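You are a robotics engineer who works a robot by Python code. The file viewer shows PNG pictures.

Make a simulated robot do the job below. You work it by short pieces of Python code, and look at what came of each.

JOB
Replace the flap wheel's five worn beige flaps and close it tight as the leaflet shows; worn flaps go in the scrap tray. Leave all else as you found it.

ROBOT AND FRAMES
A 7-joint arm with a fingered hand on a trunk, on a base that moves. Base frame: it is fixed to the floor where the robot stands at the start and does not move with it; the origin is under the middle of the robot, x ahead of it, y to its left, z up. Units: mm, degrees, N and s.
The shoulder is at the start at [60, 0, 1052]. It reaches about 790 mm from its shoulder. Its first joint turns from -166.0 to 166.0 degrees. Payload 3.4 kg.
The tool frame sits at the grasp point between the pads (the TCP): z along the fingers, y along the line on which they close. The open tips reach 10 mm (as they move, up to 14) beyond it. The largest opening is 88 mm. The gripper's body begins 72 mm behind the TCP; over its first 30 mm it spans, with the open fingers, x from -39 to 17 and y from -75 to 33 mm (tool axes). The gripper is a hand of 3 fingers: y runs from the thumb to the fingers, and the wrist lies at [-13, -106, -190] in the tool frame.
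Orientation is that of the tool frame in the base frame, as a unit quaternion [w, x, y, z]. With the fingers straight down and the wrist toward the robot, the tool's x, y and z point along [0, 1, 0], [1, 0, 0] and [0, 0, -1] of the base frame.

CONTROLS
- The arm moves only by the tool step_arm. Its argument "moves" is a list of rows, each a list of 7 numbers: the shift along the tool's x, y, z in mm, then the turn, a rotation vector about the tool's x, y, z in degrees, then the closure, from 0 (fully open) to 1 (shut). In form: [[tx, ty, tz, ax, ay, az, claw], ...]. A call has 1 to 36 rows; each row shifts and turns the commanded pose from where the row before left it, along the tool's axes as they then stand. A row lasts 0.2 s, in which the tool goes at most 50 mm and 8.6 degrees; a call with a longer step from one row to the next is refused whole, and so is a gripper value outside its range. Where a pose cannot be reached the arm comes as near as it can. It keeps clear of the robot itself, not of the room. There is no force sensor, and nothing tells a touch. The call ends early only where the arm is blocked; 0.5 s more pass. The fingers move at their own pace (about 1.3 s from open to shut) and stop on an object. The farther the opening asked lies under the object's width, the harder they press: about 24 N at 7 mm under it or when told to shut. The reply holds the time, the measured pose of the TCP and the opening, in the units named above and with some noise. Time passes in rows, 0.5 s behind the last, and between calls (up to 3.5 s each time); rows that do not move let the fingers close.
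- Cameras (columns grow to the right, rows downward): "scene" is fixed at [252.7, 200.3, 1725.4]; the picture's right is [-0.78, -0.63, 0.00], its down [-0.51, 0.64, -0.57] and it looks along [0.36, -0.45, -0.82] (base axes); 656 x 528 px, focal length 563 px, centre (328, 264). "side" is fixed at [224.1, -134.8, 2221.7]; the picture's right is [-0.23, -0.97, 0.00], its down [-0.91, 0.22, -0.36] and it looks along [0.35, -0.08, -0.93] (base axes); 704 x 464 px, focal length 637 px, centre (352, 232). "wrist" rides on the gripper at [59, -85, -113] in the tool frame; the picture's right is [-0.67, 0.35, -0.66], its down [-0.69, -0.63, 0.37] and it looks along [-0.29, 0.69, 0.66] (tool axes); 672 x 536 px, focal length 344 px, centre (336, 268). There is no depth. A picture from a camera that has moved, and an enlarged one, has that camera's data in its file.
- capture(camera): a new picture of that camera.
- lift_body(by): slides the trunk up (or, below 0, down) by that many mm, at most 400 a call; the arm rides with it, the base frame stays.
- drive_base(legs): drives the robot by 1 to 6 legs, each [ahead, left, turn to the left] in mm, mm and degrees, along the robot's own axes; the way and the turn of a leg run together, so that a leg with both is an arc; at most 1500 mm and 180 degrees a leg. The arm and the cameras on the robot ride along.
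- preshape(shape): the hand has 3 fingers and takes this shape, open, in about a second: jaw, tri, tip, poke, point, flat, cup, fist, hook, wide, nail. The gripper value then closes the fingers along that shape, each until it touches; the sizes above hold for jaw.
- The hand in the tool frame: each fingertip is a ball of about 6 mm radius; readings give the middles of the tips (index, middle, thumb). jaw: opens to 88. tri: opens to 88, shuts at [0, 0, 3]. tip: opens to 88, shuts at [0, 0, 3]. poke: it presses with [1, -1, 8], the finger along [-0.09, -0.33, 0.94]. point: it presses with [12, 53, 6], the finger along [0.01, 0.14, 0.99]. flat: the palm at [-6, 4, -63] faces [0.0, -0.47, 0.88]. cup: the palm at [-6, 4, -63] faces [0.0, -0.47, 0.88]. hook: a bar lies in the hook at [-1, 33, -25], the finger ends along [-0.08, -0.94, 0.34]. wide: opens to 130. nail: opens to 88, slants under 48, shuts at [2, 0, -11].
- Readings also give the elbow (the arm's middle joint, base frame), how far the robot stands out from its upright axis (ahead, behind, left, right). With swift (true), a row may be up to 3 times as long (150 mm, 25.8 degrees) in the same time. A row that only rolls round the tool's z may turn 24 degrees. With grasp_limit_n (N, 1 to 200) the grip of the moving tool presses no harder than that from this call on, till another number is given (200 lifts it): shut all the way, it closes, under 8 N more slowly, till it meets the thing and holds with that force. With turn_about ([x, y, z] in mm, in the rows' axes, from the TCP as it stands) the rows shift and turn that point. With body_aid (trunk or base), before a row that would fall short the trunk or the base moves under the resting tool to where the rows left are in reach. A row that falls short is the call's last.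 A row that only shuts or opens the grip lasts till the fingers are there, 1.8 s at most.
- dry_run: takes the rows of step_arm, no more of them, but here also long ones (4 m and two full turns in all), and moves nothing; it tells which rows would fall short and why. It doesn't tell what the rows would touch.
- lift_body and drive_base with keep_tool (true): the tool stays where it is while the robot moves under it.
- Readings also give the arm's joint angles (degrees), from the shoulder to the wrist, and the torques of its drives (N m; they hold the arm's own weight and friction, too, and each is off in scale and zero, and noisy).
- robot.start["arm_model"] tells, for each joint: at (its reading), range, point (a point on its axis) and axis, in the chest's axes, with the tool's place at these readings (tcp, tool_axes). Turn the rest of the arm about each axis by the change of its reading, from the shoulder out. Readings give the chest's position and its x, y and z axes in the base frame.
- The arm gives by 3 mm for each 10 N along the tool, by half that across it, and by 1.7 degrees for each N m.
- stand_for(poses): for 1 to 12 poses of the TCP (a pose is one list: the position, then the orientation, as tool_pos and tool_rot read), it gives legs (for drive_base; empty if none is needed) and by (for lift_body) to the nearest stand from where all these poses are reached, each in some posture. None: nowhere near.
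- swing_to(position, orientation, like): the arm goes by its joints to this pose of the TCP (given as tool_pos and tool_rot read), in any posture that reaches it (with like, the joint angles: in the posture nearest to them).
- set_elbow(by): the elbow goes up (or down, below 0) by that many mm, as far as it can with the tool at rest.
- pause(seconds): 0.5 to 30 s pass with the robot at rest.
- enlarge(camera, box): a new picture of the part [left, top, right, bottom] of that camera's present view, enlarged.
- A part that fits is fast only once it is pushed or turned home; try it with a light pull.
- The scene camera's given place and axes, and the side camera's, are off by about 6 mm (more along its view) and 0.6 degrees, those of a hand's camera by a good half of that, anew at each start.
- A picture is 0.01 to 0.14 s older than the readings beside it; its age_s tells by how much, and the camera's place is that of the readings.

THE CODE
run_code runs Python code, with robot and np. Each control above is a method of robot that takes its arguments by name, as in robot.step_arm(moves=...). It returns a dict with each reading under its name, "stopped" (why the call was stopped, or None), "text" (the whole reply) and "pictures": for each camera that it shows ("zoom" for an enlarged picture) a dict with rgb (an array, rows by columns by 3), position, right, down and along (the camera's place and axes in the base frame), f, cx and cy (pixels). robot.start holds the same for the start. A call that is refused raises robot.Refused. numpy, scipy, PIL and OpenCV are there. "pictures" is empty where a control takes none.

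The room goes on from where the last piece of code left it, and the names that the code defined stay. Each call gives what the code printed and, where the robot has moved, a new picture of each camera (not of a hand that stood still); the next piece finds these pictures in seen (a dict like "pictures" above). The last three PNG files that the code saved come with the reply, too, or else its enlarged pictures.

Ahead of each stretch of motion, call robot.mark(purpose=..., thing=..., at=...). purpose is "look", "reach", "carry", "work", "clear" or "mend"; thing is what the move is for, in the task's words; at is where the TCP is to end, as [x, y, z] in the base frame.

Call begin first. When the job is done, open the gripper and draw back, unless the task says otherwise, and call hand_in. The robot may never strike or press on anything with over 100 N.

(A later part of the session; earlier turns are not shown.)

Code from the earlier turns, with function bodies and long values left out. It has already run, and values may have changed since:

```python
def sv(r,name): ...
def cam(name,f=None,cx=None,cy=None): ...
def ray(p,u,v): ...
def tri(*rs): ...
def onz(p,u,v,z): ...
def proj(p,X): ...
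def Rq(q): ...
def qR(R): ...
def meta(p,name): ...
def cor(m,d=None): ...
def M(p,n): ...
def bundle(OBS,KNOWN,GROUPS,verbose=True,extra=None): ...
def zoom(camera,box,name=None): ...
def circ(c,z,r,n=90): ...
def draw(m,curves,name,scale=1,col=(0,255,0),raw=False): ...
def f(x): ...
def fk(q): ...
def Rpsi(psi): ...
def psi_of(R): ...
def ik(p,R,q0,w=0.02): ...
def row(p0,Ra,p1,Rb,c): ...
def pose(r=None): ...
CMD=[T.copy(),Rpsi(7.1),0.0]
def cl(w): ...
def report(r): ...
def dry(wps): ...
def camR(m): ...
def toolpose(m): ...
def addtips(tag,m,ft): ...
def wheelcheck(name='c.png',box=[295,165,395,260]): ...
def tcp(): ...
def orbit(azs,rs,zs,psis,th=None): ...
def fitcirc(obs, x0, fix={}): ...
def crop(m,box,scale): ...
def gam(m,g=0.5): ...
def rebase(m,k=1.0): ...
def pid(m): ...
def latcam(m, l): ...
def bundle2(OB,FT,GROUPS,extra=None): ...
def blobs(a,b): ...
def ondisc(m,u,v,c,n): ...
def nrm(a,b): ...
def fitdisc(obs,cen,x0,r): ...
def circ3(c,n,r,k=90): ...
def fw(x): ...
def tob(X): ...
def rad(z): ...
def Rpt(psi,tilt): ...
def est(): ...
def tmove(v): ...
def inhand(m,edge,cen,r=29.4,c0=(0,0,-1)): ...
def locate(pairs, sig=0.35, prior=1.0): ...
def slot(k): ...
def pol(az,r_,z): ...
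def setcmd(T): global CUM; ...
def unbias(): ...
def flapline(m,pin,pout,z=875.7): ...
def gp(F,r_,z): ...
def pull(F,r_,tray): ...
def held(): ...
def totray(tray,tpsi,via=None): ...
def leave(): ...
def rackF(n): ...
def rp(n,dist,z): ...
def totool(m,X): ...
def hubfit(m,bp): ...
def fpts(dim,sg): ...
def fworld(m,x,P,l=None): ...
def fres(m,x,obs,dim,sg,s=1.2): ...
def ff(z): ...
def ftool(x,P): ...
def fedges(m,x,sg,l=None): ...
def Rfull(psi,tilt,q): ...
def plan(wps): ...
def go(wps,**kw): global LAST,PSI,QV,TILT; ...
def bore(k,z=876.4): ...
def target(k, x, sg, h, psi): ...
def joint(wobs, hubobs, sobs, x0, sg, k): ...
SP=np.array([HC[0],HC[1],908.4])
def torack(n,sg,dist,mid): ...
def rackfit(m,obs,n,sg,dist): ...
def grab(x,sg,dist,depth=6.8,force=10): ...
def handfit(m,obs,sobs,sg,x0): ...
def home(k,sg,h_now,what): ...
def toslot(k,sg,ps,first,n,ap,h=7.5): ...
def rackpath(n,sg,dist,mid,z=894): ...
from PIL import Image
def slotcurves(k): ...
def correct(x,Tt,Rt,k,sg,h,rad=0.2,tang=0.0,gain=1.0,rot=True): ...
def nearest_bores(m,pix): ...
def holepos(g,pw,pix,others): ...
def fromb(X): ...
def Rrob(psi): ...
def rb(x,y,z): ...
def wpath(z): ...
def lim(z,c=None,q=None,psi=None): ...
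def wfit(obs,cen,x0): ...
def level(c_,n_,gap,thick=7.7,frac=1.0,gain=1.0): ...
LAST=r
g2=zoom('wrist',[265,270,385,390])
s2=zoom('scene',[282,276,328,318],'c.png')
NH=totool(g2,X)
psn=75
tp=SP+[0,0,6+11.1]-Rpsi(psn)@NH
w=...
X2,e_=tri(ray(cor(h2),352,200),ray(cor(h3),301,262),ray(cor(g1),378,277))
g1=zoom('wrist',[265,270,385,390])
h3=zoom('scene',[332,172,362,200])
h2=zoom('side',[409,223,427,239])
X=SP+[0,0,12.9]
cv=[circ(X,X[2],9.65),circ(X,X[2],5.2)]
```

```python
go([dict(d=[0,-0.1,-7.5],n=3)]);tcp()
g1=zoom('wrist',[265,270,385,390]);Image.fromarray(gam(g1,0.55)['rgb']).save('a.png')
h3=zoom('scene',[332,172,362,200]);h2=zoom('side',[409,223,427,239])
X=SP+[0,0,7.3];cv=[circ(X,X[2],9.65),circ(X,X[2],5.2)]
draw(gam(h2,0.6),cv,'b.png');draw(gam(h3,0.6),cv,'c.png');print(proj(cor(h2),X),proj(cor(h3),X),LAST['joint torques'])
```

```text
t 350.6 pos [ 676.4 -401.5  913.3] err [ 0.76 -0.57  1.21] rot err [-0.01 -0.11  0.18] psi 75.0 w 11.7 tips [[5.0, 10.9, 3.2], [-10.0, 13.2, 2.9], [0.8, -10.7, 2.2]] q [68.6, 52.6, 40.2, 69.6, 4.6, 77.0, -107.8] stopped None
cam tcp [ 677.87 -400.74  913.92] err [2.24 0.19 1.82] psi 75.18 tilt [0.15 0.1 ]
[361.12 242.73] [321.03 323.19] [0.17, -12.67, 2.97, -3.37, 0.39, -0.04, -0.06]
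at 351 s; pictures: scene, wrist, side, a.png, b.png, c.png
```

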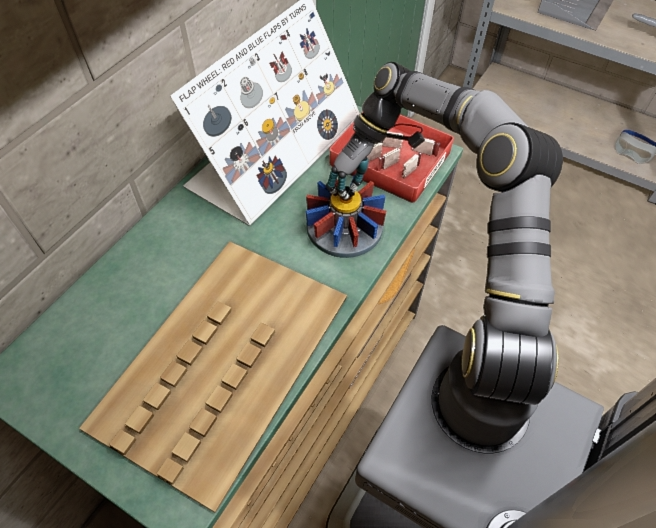

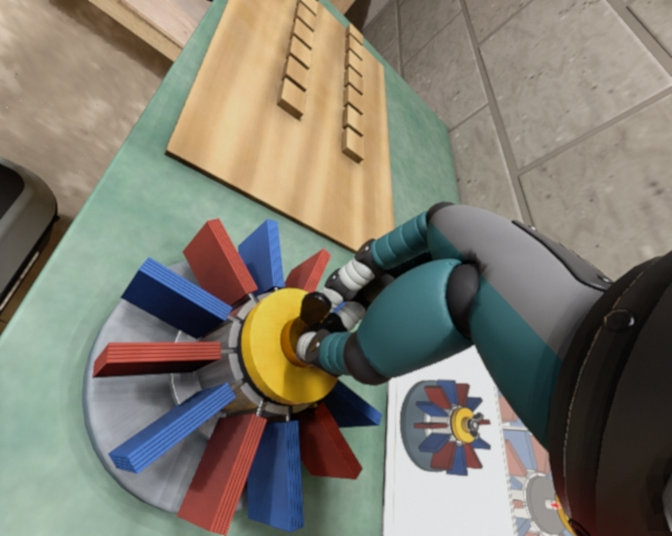

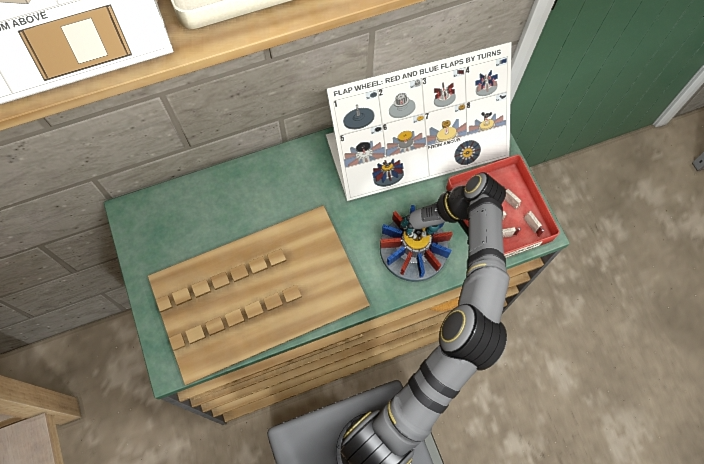

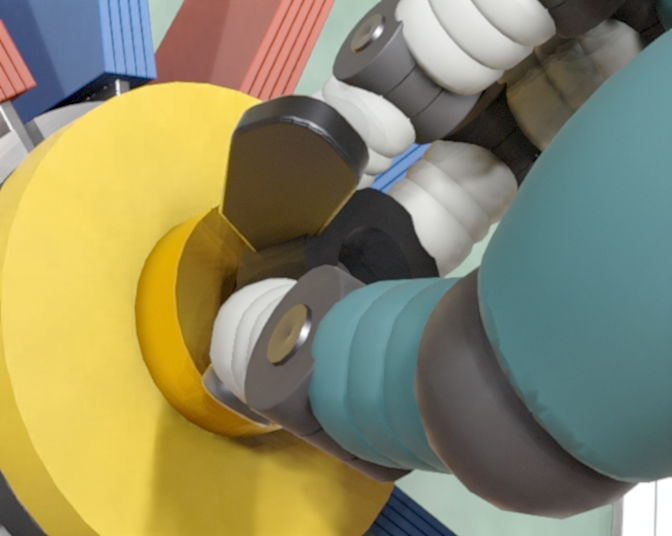

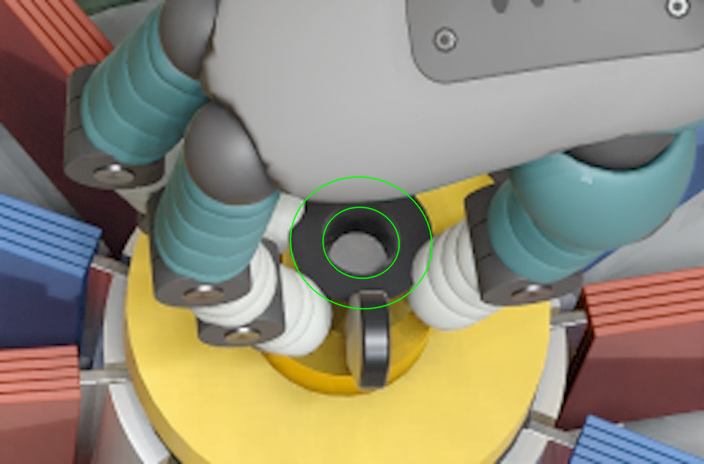

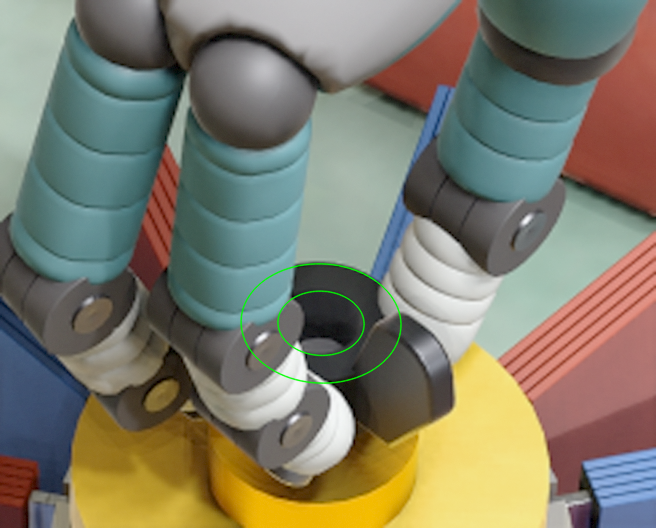

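```python
NH=np.array([-4.6,0.6,0.]);piv=CMD[0]+CMD[1]@NH;print(piv)
robot.mark(purpose='work',thing='wing nut',at=[681,-400,912])
def stroke(p0,p1,piv,NH,dzs,n,drift=(0,0)):
    return [dict(p=piv+np.r_[np.array(drift)*min(1,2*t),dzs[0]+(dzs[1]-dzs[0])*t]-Rpsi(p0+(p1-p0)*t)@NH,psi=p0+(p1-p0)*t,n=1) for t in np.arange(1,n+1)/n]
w=[dict(d=[0,0,-1.3],n=1)]+stroke(75,-72,piv,NH,(-1.3,-2.2),10,drift=(0.7,0))
dry(w);go(w);tcp();print(LAST['joint torques'])
g1=zoom('wrist',[265,270,385,390]);Image.fromarray(gam(g1,0.55)['rgb']).save('a.png')
h3=zoom('scene',[332,172,362,200]);h2=zoom('side',[409,223,427,239])
X=SP+[0,0,6.8];cv=[circ(X,X[2],9.65),circ(X,X[2],5.2)]
draw(gam(h2,0.6),cv,'b.png');draw(gam(h3,0.6),cv,'c.png')
```

```text
[ 680.23 -401.54  912.09]
11 every row is in reach
fingertips at the last pose, as now bent (base frame): [[694.0, -408.0, 907.0], [680.0, -416.0, 907.0], [682.0, -389.0, 908.0]]
t 353.7 pos [ 686.2 -398.7  911.8] err [1.08 0.84 1.91] rot err [-0.02  0.11  0.19] psi -72.0 w 12.4 tips [[5.7, 10.2, 2.6], [-9.2, 12.5, 3.3], [0.8, -10.7, 2.2]] q [-20.6, 34.1, -52.5, 107.1, -8.5, 29.1, 64.2] stopped None
cam tcp [ 686.12 -397.52  911.49] err [1.   2.02 1.6 ] psi -71.87 tilt [-0.08 -0.14]
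[0.37, -8.56, -4.55, -4.0, -0.46, -0.34, 0.04]
at 354 s; pictures: scene, wrist, side, a.png, b.png, c.png
```

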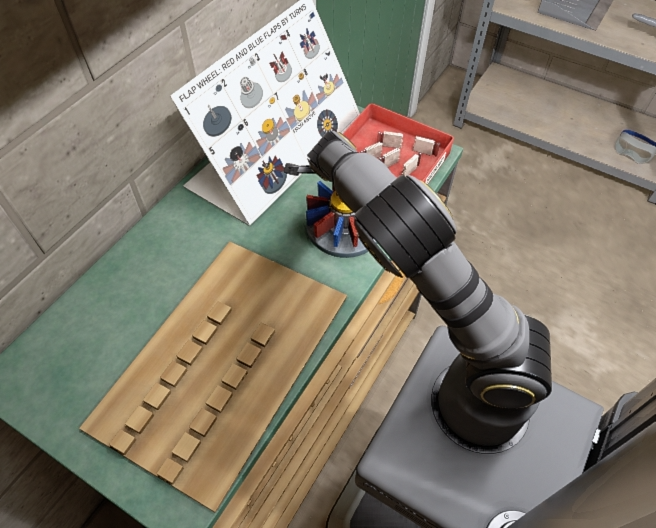

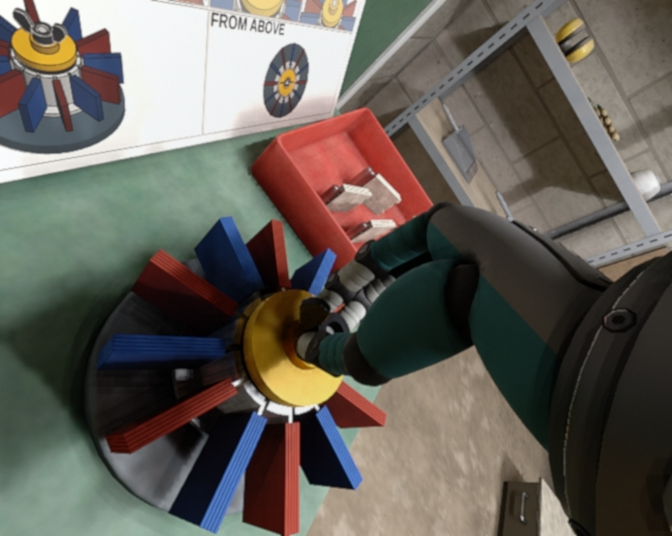

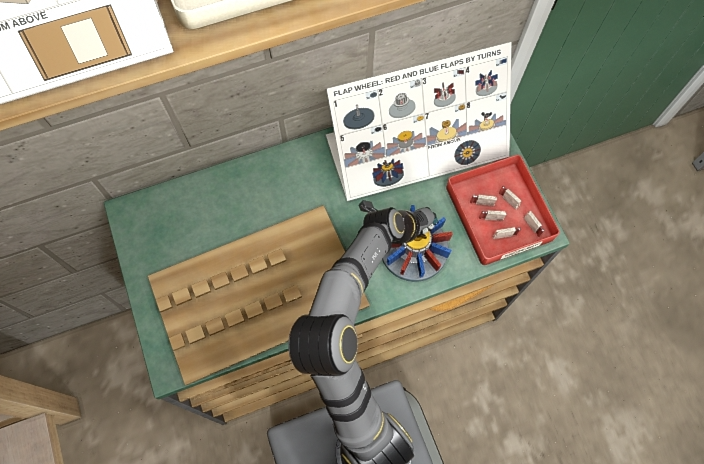

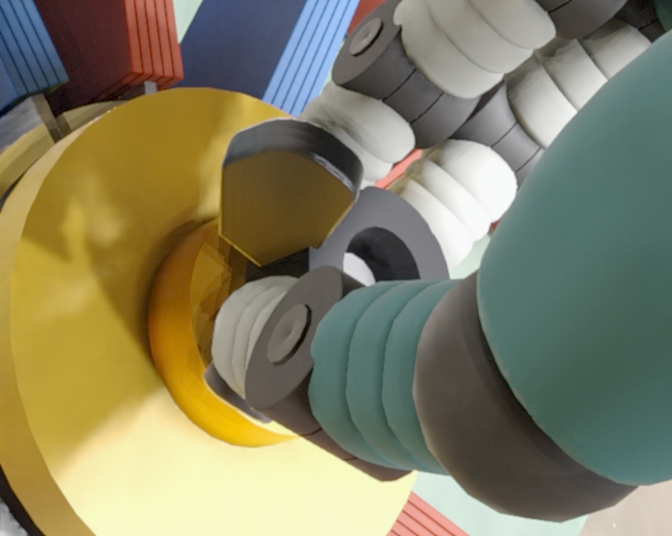

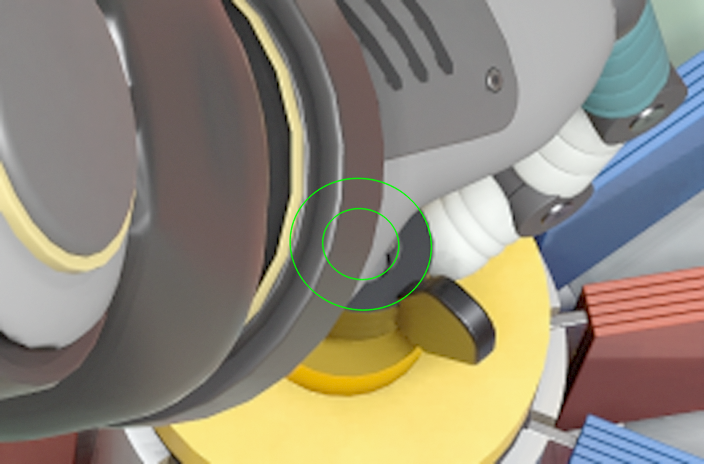

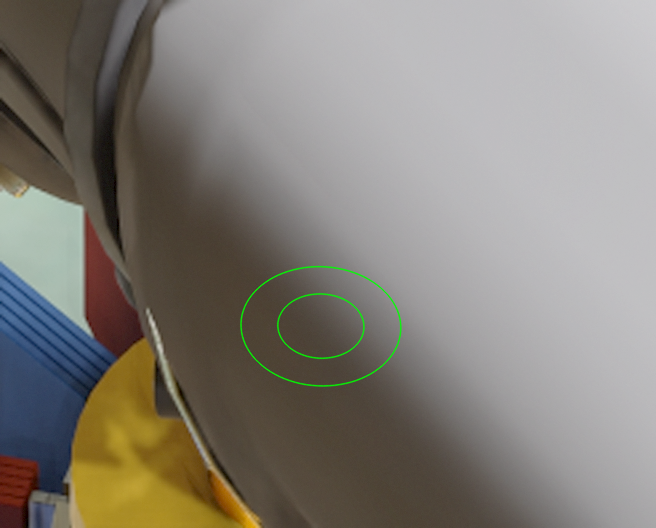

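```python
C=np.array([680.9,-400.6])   # axis in commanded coordinates
AZ=88.0;ZT=915.3+4.3
n=28;azs=AZ-20*np.arange(0,n+1);zs=ZT-1.25*np.clip(65-azs,0,None)/360;psis=np.linspace(-68,60,n+1)
ob=orbit(azs,[19.3]*(n+1),zs,psis)
w=[dict(c=cl(56),n=1),dict(p=0.5*(CMD[0]+ob[0]['p'])*[1,1,0]+[0,0,921],psi=-70,n=1)]+ob
dry(w);go(w);tcp();AZ=azs[-1];ZT=zs[-1];print(AZ,ZT,LAST['joint torques'])
g1=zoom('wrist',[225,265,385,425]);Image.fromarray(gam(g1,0.55)['rgb']).save('a.png')
h3=zoom('scene',[332,172,362,200]);h2=zoom('side',[409,223,427,239])
X=SP+[0,0,5.0];cv=[circ(X,X[2],9.65),circ(X,X[2],5.2)]
draw(gam(h2,0.6),cv,'b.png');draw(gam(h3,0.6),cv,'c.png')
```

```text
31 every row is in reach
fingertips at the last pose, as now bent (base frame): [[692.0, -378.0, 917.0], [706.0, -382.0, 917.0], [686.0, -398.0, 918.0]]
t 361.7 pos [ 694.1 -387.1  919.3] err [ 3.02  1.84 -1.34] rot err [ 0.16 -0.28 -0.02] psi 60.0 w 56.8 tips [[5.5, 32.7, 2.5], [-9.5, 34.4, 3.0], [-1.0, -37.3, 1.8]] q [73.9, 50.3, 47.2, 77.8, 3.1, 64.1, -93.2] stopped None
cam tcp [ 695.53 -386.94  919.13] err [ 4.45  2.   -1.51] psi 60.05 tilt [0.34 0.09]
-472.0 917.7354166666665 [-0.01, -11.56, 2.81, -3.15, 0.21, 0.39, 0.07]
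at 362 s; pictures: scene, wrist, side, a.png, b.png, c.png
```

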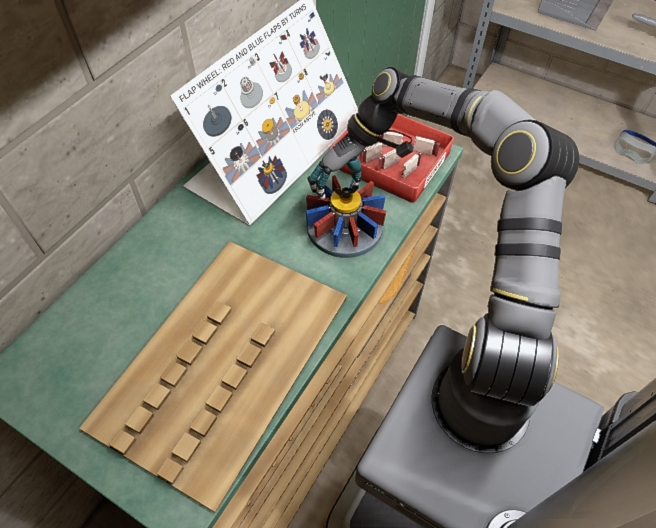

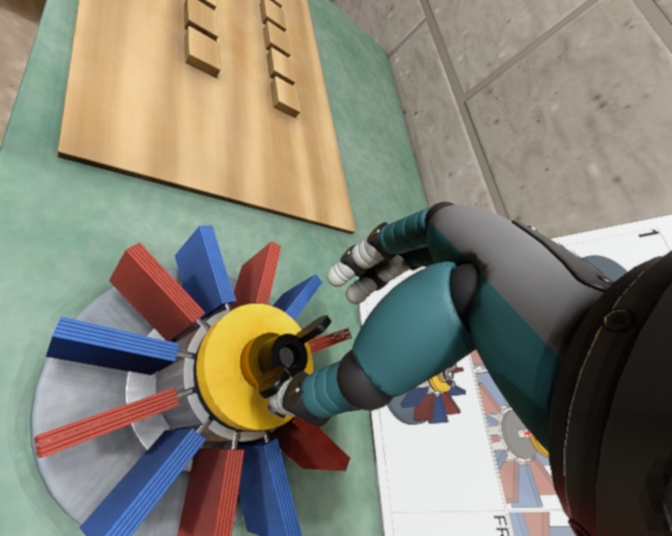

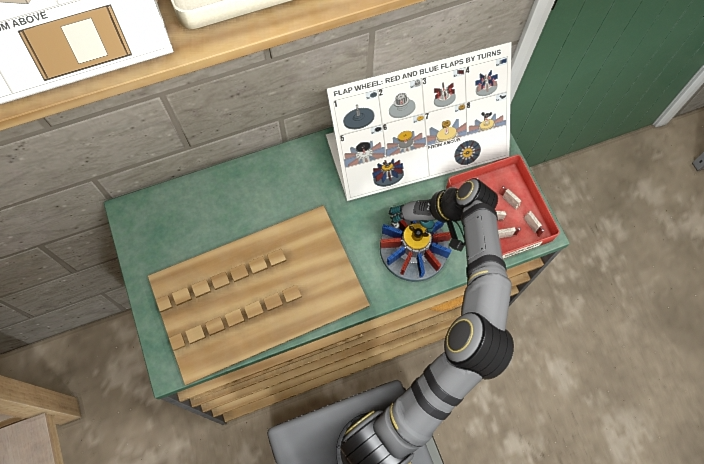

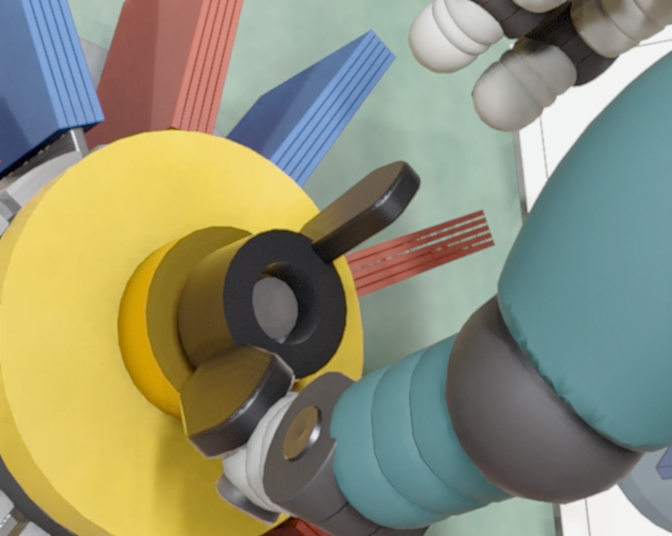

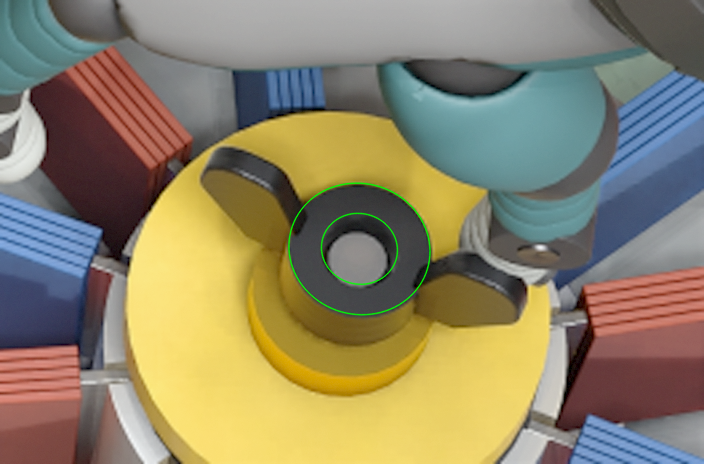

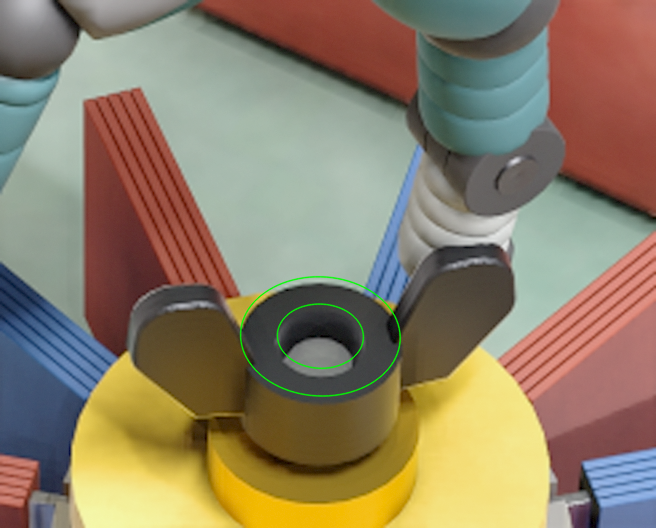

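```python
def nutz(h3,pc,pb):
    zs=np.arange(890,920,0.02)
    zt=zs[np.argmin([abs(proj(cor(h3),np.r_[SP[:2],z])[1]-pc) for z in zs])]
    zb=zs[np.argmin([abs(proj(cor(h3),circ(SP,z,9.65,120))[:,1].max()-pb) for z in zs])];print('boss top %.2f bottom %.2f'%(zt,zb));return zt,zb
nutz(h3,343,465.5)
zs_=np.arange(890,920,0.02);print('washer top',zs_[np.argmin([abs(proj(cor(h3),circ(SP+[0,0,0],z,12.85,120))[:,1].max()-503) for z in zs_])])
n=36;azs=AZ-20*np.arange(1,n+1);zs=ZT-0.5-1.25*(AZ-azs)/360
w=orbit(azs,[19.3]*n,zs,[60]*n,th=np.array([-0.3,-35.5,2.3]))
go(w);tcp();AZ=azs[-1];ZT=zs[-1];print(AZ,ZT,LAST['joint torques'])
g1=zoom('wrist',[225,265,385,425]);Image.fromarray(gam(g1,0.55)['rgb']).save('a.png')
h3=zoom('scene',[332,178,362,206]);h2=zoom('side',[409,223,427,239])
X=SP+[0,0,1.5];cv=[circ(X,X[2],9.65),circ(X,X[2],5.2)]
draw(gam(h2,0.6),cv,'b.png');Image.fromarray(gam(h3,0.6)['rgb']).save('c.png')
```

```text
boss top 912.16 bottom 900.84
washer top 897.639999999993
t 370.0 pos [ 692.  -388.2  914.9] err [ 0.84 -0.6  -2.14] rot err [ 0.16 -0.28 -0.02] psi 60.0 w 56.9 tips [[5.5, 32.7, 2.5], [-9.5, 34.4, 3.0], [-1.7, -35.7, 2.2]] q [73.7, 50.0, 46.2, 78.5, 4.0, 63.5, -94.2] stopped None
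cam tcp [ 692.29 -387.18  915.78] err [ 1.13  0.42 -1.25] psi 60.1 tilt [0.4  0.17]
-1192.0 914.7354166666665 [0.4, -11.96, 2.73, -2.8, 0.22, 0.49, 0.13]
at 370 s; pictures: scene, wrist, side, a.png, b.png, c.png
```

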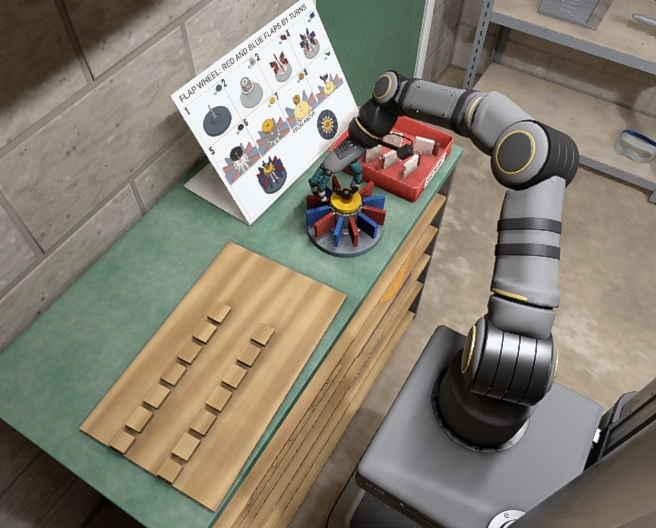

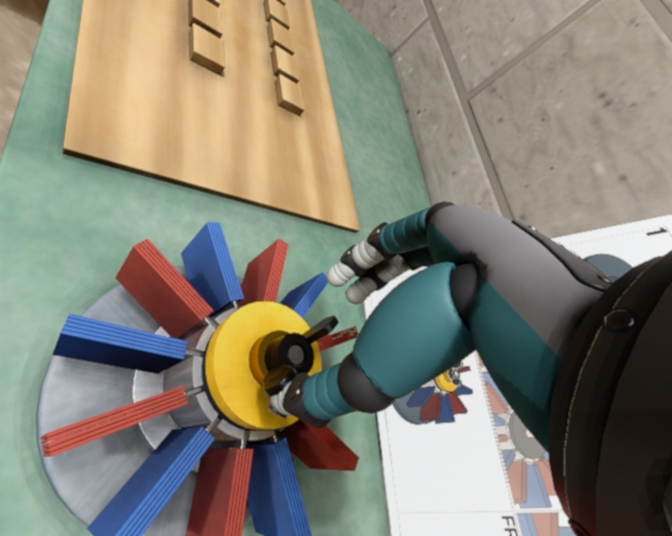

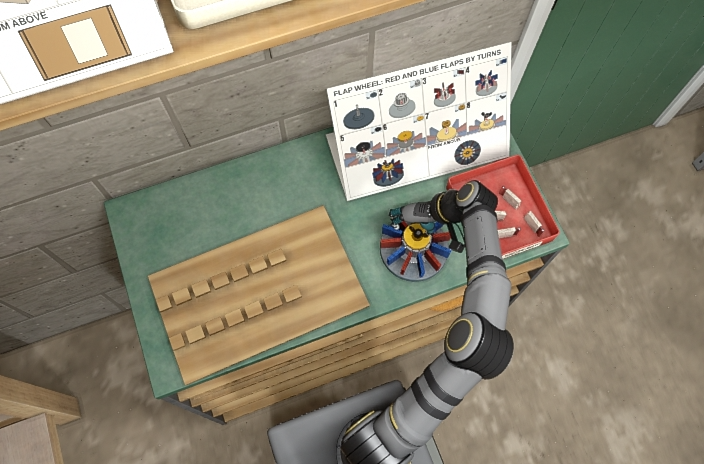

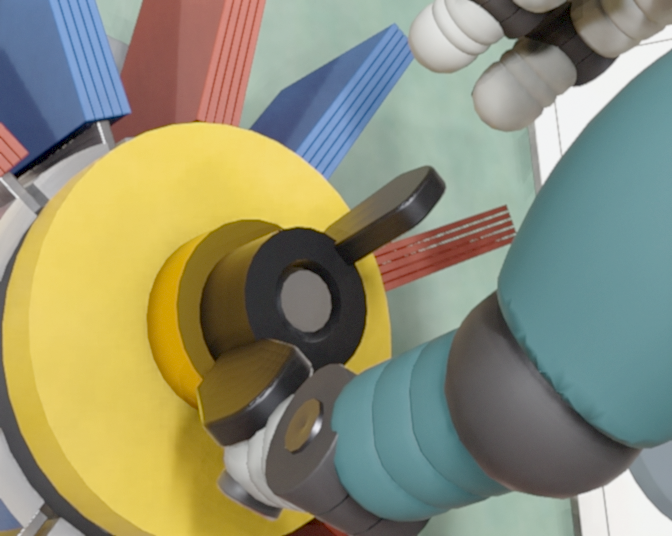

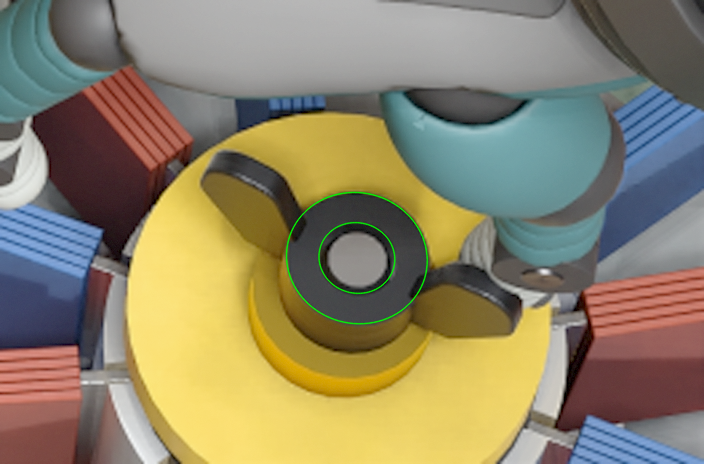

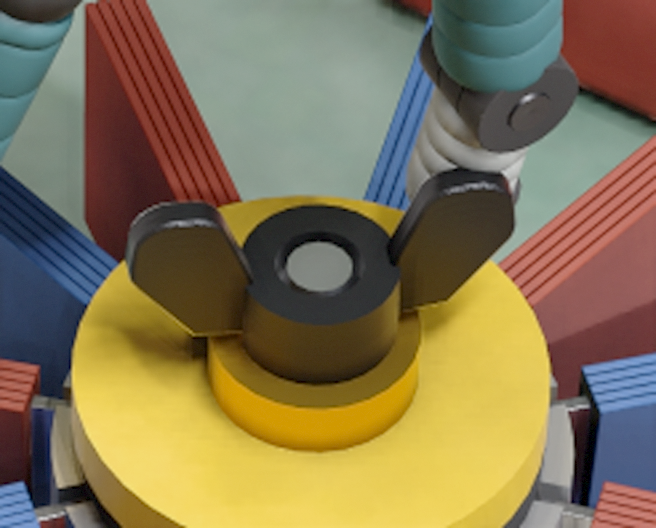

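```python
nutz(h3,264.5,382.5)
def ringz(h,r_,pb): return zs_[np.argmin([abs(proj(cor(h),circ(SP,z,r_,120))[:,1].max()-pb) for z in zs_])]
print('washer top',ringz(h3,12.85,408),'washer bottom',ringz(h3,12.85,450))
h4=zoom('scene',[338,190,356,206]);Image.fromarray(gam(h4,0.6)['rgb']).save('a.png')
g4=zoom('wrist',[245,315,335,395]);Image.fromarray(gam(g4,0.6)['rgb']).save('b.png')
a_=onz(cor(h2),228,160,921);b_=onz(cor(h2),497,280,921);print('wing az',np.degrees(np.arctan2(*(a_-b_)[[1,0]])))
```

```text
boss top 909.04 bottom 898.48
washer top 897.4599999999932 washer bottom 890.0
wing az 50.595903011256155
at 370 s; pictures: a.png, b.png
```

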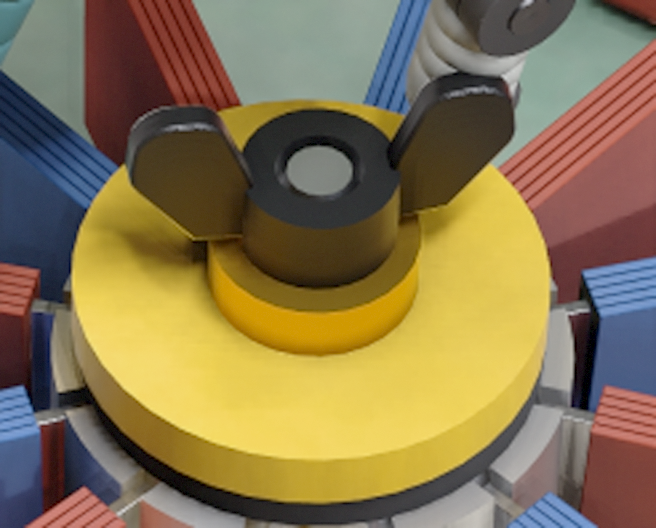

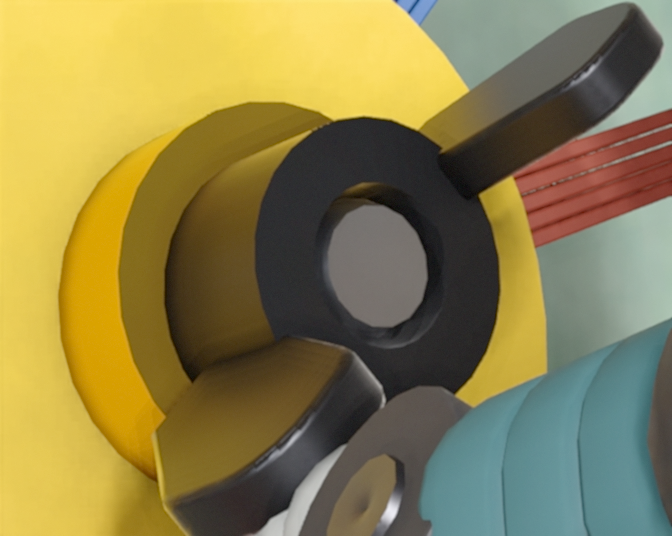

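```python
n=8;azs=AZ-20*np.arange(1,n+1);zs=ZT-1.25*(AZ-azs)/360
w=orbit(azs,[19.3]*n,zs,np.linspace(63,84,n),th=np.array([-0.8,-35.5,2.3]))
go(w);tcp();AZ=azs[-1];ZT=zs[-1];print(AZ,ZT,LAST['joint torques'])
g4=zoom('wrist',[150,230,330,400]);Image.fromarray(gam(g4,0.6)['rgb']).save('a.png')
h3=zoom('scene',[332,178,362,206]);h2=zoom('side',[409,223,427,239])
Image.fromarray(gam(h2,0.6)['rgb']).save('b.png');Image.fromarray(gam(h3,0.6)['rgb']).save('c.png')
```

```text
t 372.6 pos [ 679.7 -349.2  916. ] err [-4.79 -3.28 -0.48] rot err [-0.21  0.36 -0.65] psi 84.0 w 58.5 tips [[5.5, 32.7, 2.5], [-9.5, 34.4, 3.0], [8.0, -38.1, 1.3]] q [68.2, 53.0, 48.4, 74.6, -1.9, 76.2, -105.6] stopped None
cam tcp [ 680.26 -348.63  915.79] err [-4.23 -2.71 -0.69] psi 83.46 tilt [-0.27 -0.29]
-1352.0 914.179861111111 [-4.69, -11.54, 7.33, -3.12, 2.05, -1.11, -0.46]
at 373 s; pictures: scene, wrist, side, a.png, b.png, c.png
```

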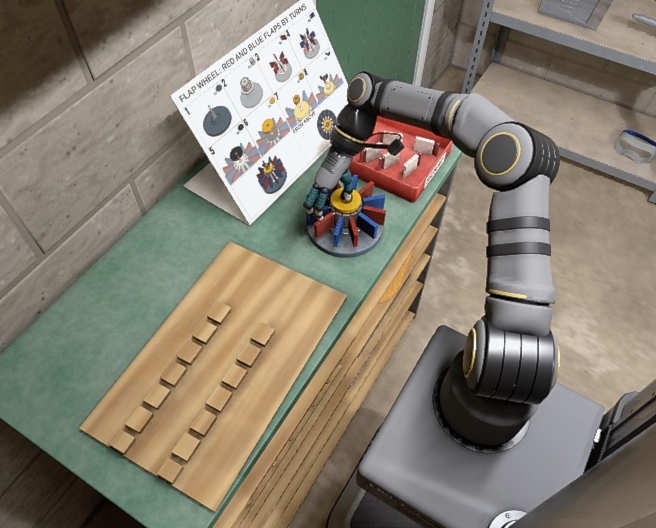

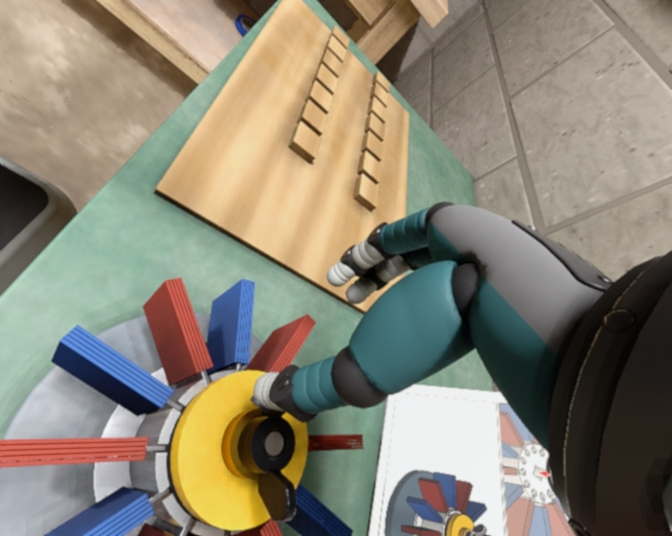

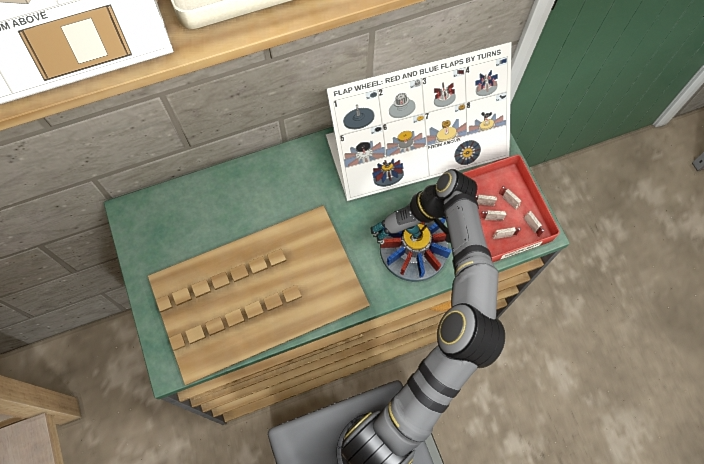

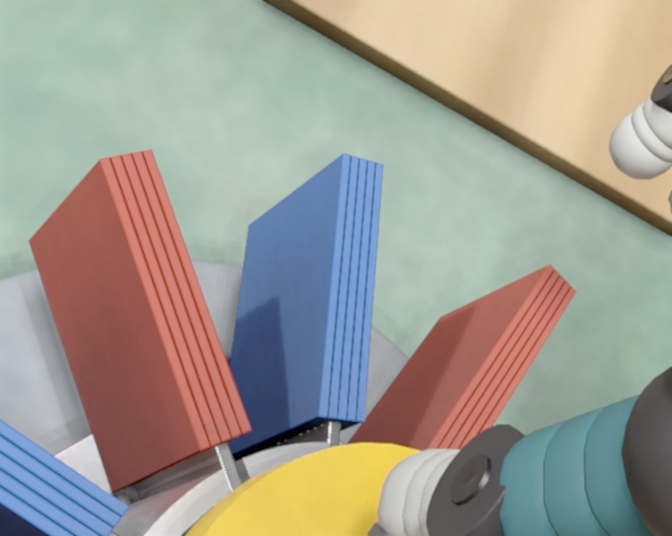

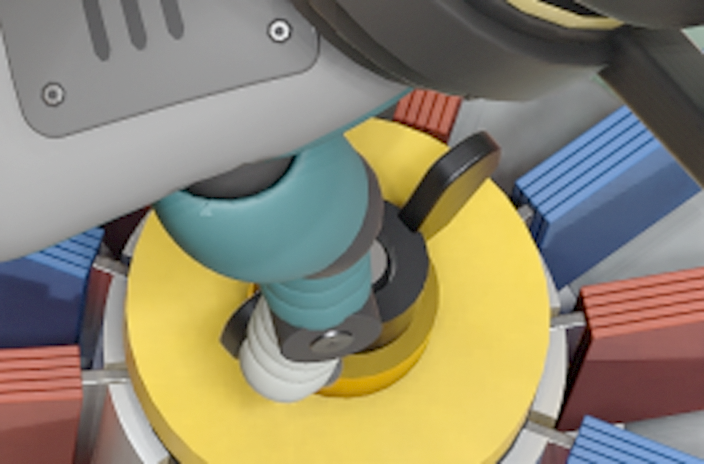

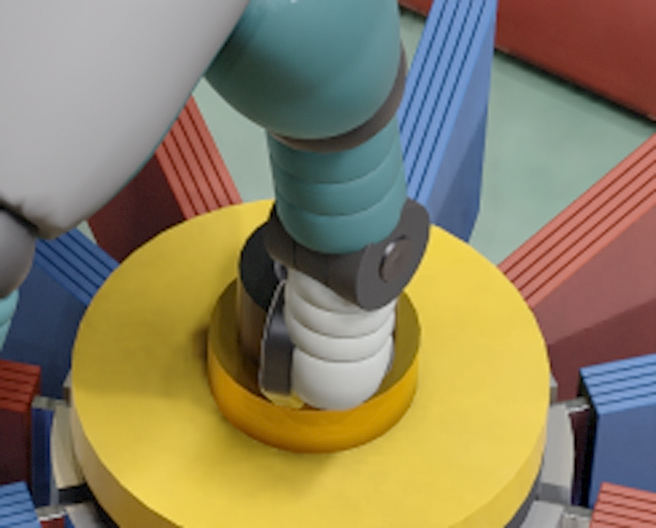

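```python
th=np.array([-0.3,-35.5,2.3])
w=orbit([128,165,200],[19.3,21,25],[914.2,914.5,914.5],[78,62,44],th=th)
psg=35.0;tpn=np.r_[C,0]-Rpsi(psg)@[-1.3,0,0]
w+=[dict(p=tpn+[0,0,913],psi=psg,c=cl(40),n=1),dict(p=tpn+[0,0,907.0],c=cl(32),n=1)]
robot.mark(purpose='reach',thing='wing nut',at=[681,-400,907])
go(w);tcp();print(LAST['joint torques'])
g4=zoom('wrist',[250,260,400,400]);Image.fromarray(gam(g4,0.6)['rgb']).save('a.png')
h3=zoom('scene',[332,178,362,206]);h2=zoom('side',[409,223,427,239])
Image.fromarray(gam(h2,0.6)['rgb']).save('b.png');Image.fromarray(gam(h3,0.6)['rgb']).save('c.png');print(totool(g4,SP))
```

```text
Traceback (most recent call last):
  File "code195", line 6, in <module>
    go(w);tcp();print(LAST['joint torques'])
    ~~^^^
  File "code76", line 18, in go
    r=robot.step_arm(moves=rows,**kw);LAST=r
Refused: row 2 steps farther than a row can; nothing moved
at 373 s; pictures: scene, wrist, side
```

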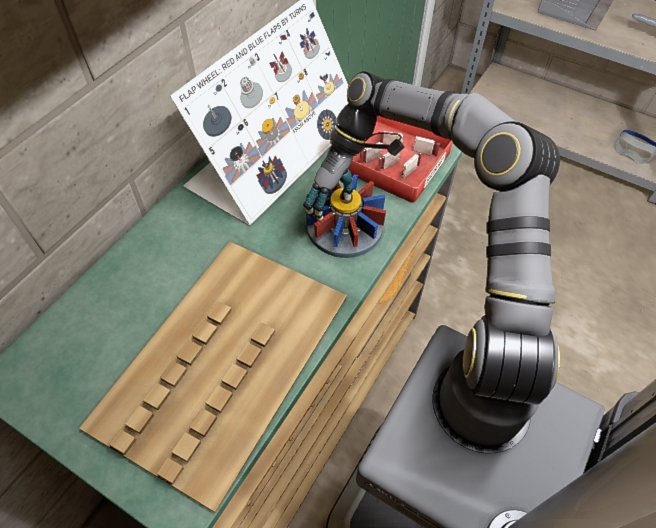

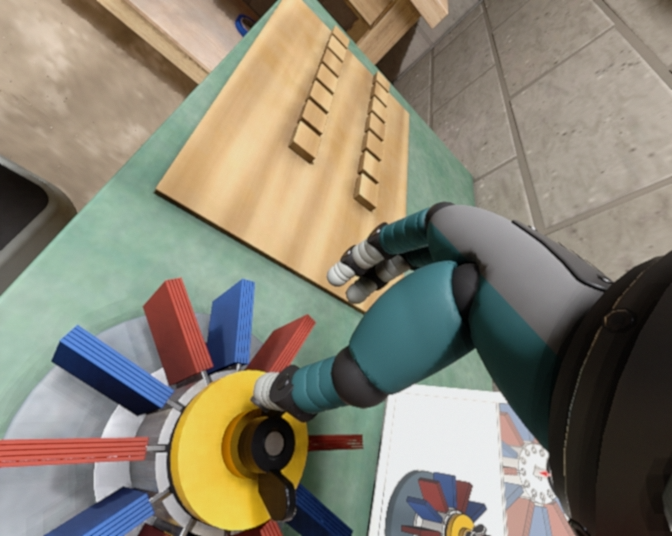

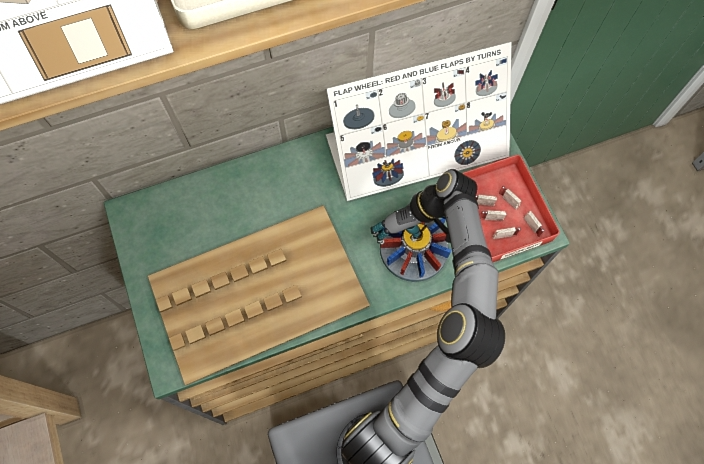

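```python
w=orbit([122,146,168,188,204],[19.3,20,21.5,23.5,25],[914.2,914.5,914.5,914.5,914.0],[76,67.8,59.6,51.4,43.2],th=th)
w+=[dict(p=tpn+[0,0,912.5],psi=psg,c=cl(40),n=1),dict(p=tpn+[0,0,907.0],c=cl(32),n=1)]
go(w);tcp();print(LAST['joint torques'])
g4=zoom('wrist',[250,260,400,400]);Image.fromarray(gam(g4,0.6)['rgb']).save('a.png')
h3=zoom('scene',[332,178,362,206]);h2=zoom('side',[409,223,427,239])
Image.fromarray(gam(h2,0.6)['rgb']).save('b.png');Image.fromarray(gam(h3,0.6)['rgb']).save('c.png');print(totool(g4,SP))
```

```text
t 374.6 pos [ 679.8 -399.6  906.1] err [-0.35 -0.06 -0.9 ] rot err [ 0.    0.   -0.28] psi 35.0 w 33.6 tips [[4.9, 20.3, 3.1], [-8.9, 23.8, 3.3], [-0.6, -20.8, 1.7]] q [81.1, 40.8, 46.0, 95.1, 10.6, 42.9, -80.7] stopped None
cam tcp [ 679.91 -397.66  906.43] err [-0.24  1.87 -0.57] psi 34.81 tilt [0.07 0.08]
[0.16, -10.48, 2.87, -3.29, 0.22, -0.15, -0.07]
[-2.87 -0.3  -1.97]
at 375 s; pictures: scene, wrist, side, a.png, b.png, c.png
```

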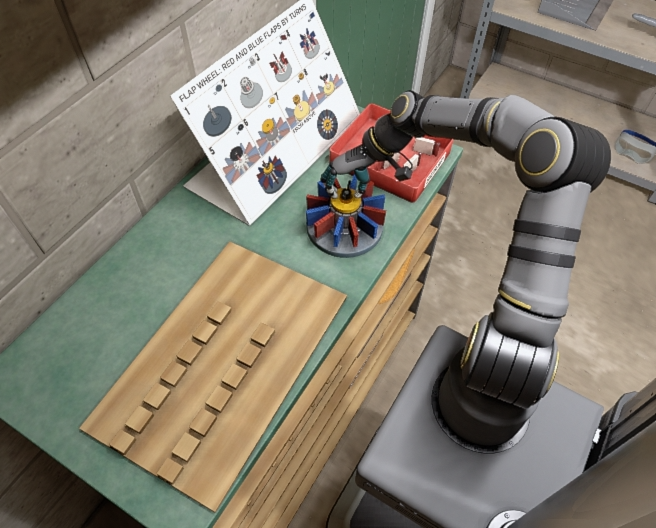

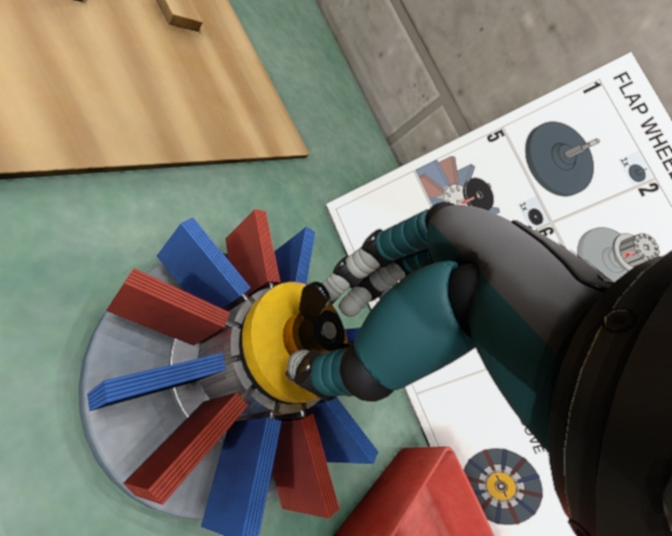

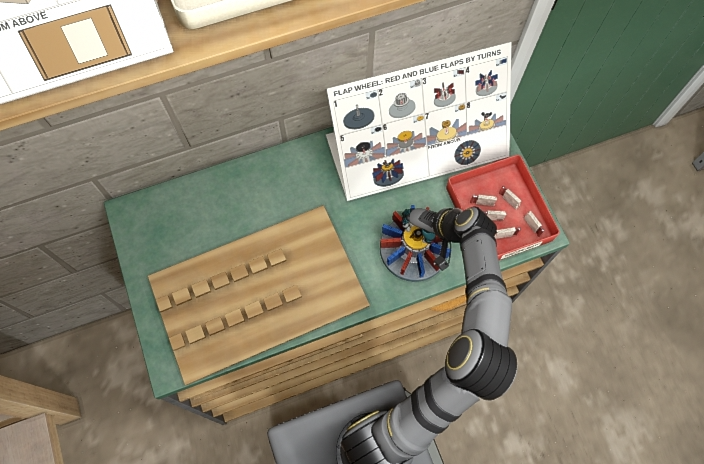

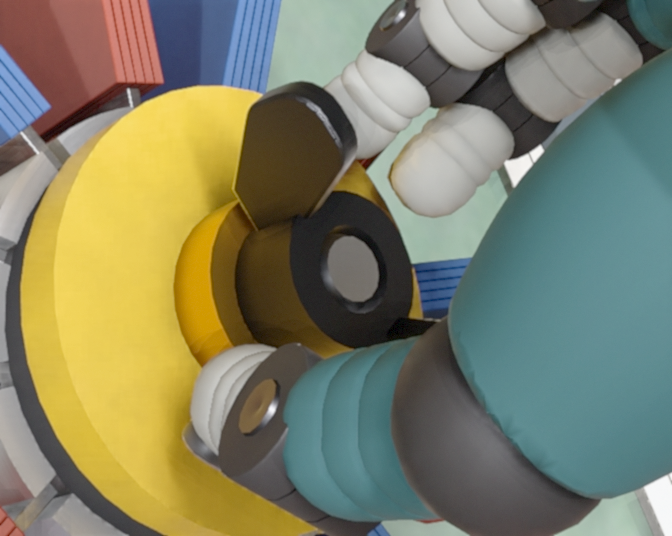

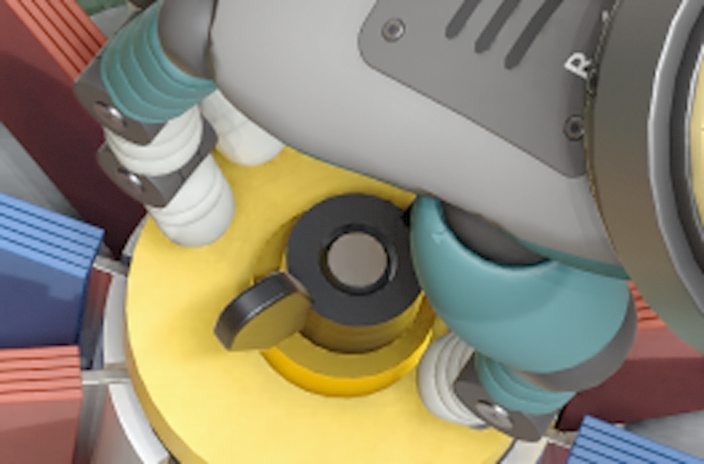

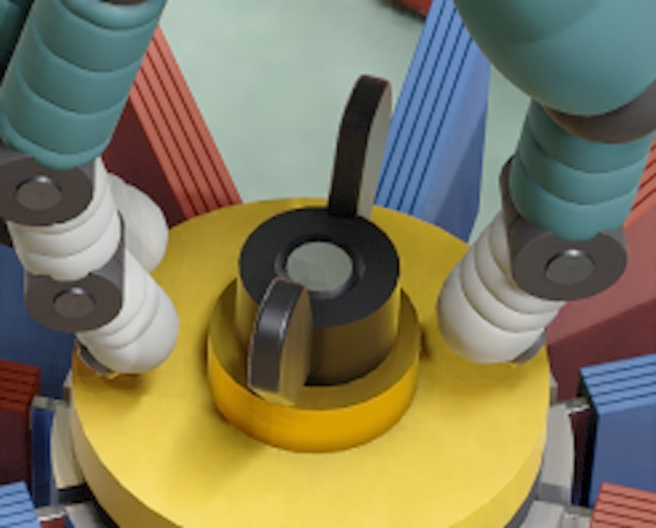

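```python
def wing_az(h,p,z=921.5):
    a_=onz(cor(h),*p,z);return np.degrees(np.arctan2(a_[1]-SP[1],a_[0]-SP[0]))
print('wing',wing_az(h3,(270,335)),wing_az(h3,(372,85))+180)
robot.mark(purpose='work',thing='wing nut',at=[681,-400,907])
NH=np.array([-1.5,0,0.]);piv=CMD[0]+tmove([-0.8,0,0])+CMD[1]@NH+[0,0,0.6];print(piv)
w=[dict(p=piv-CMD[1]@NH,n=1),dict(c=1.0,n=1)]+stroke(35,-13,piv,NH,(0,0),6)
go(w,grasp_limit_n=30);tcp();print(LAST['joint torques'])
g4=zoom('wrist',[250,260,400,400]);Image.fromarray(gam(g4,0.6)['rgb']).save('a.png')
h3=zoom('scene',[332,178,362,206]);h2=zoom('side',[398,220,434,256])
Image.fromarray(gam(h2,0.6)['rgb']).save('b.png');Image.fromarray(gam(h3,0.6)['rgb']).save('c.png')
```

```text
wing 112.2044274028469 109.26740696069423
[ 681.47 -401.42  907.6 ]
t 377.4 pos [ 682.8 -395.2  906.5] err [ 0.99  4.76 -1.1 ] rot err [ 0.03 -0.41 -0.07] psi -13.0 w 8.2 tips [[4.7, 4.1, 2.1], [-10.8, 11.6, 2.8], [0.2, -9.6, 0.8]] q [60.4, 21.1, 24.7, 114.4, 17.3, 11.3, -35.8] stopped None
cam tcp [ 683.25 -395.2   905.48] err [ 1.44  4.76 -2.12] psi -12.95 tilt [0.42 0.03]
[3.27, -10.51, -3.6, -5.12, -0.55, -1.62, -0.21]
at 377 s; pictures: scene, wrist, side, a.png, b.png, c.png
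```

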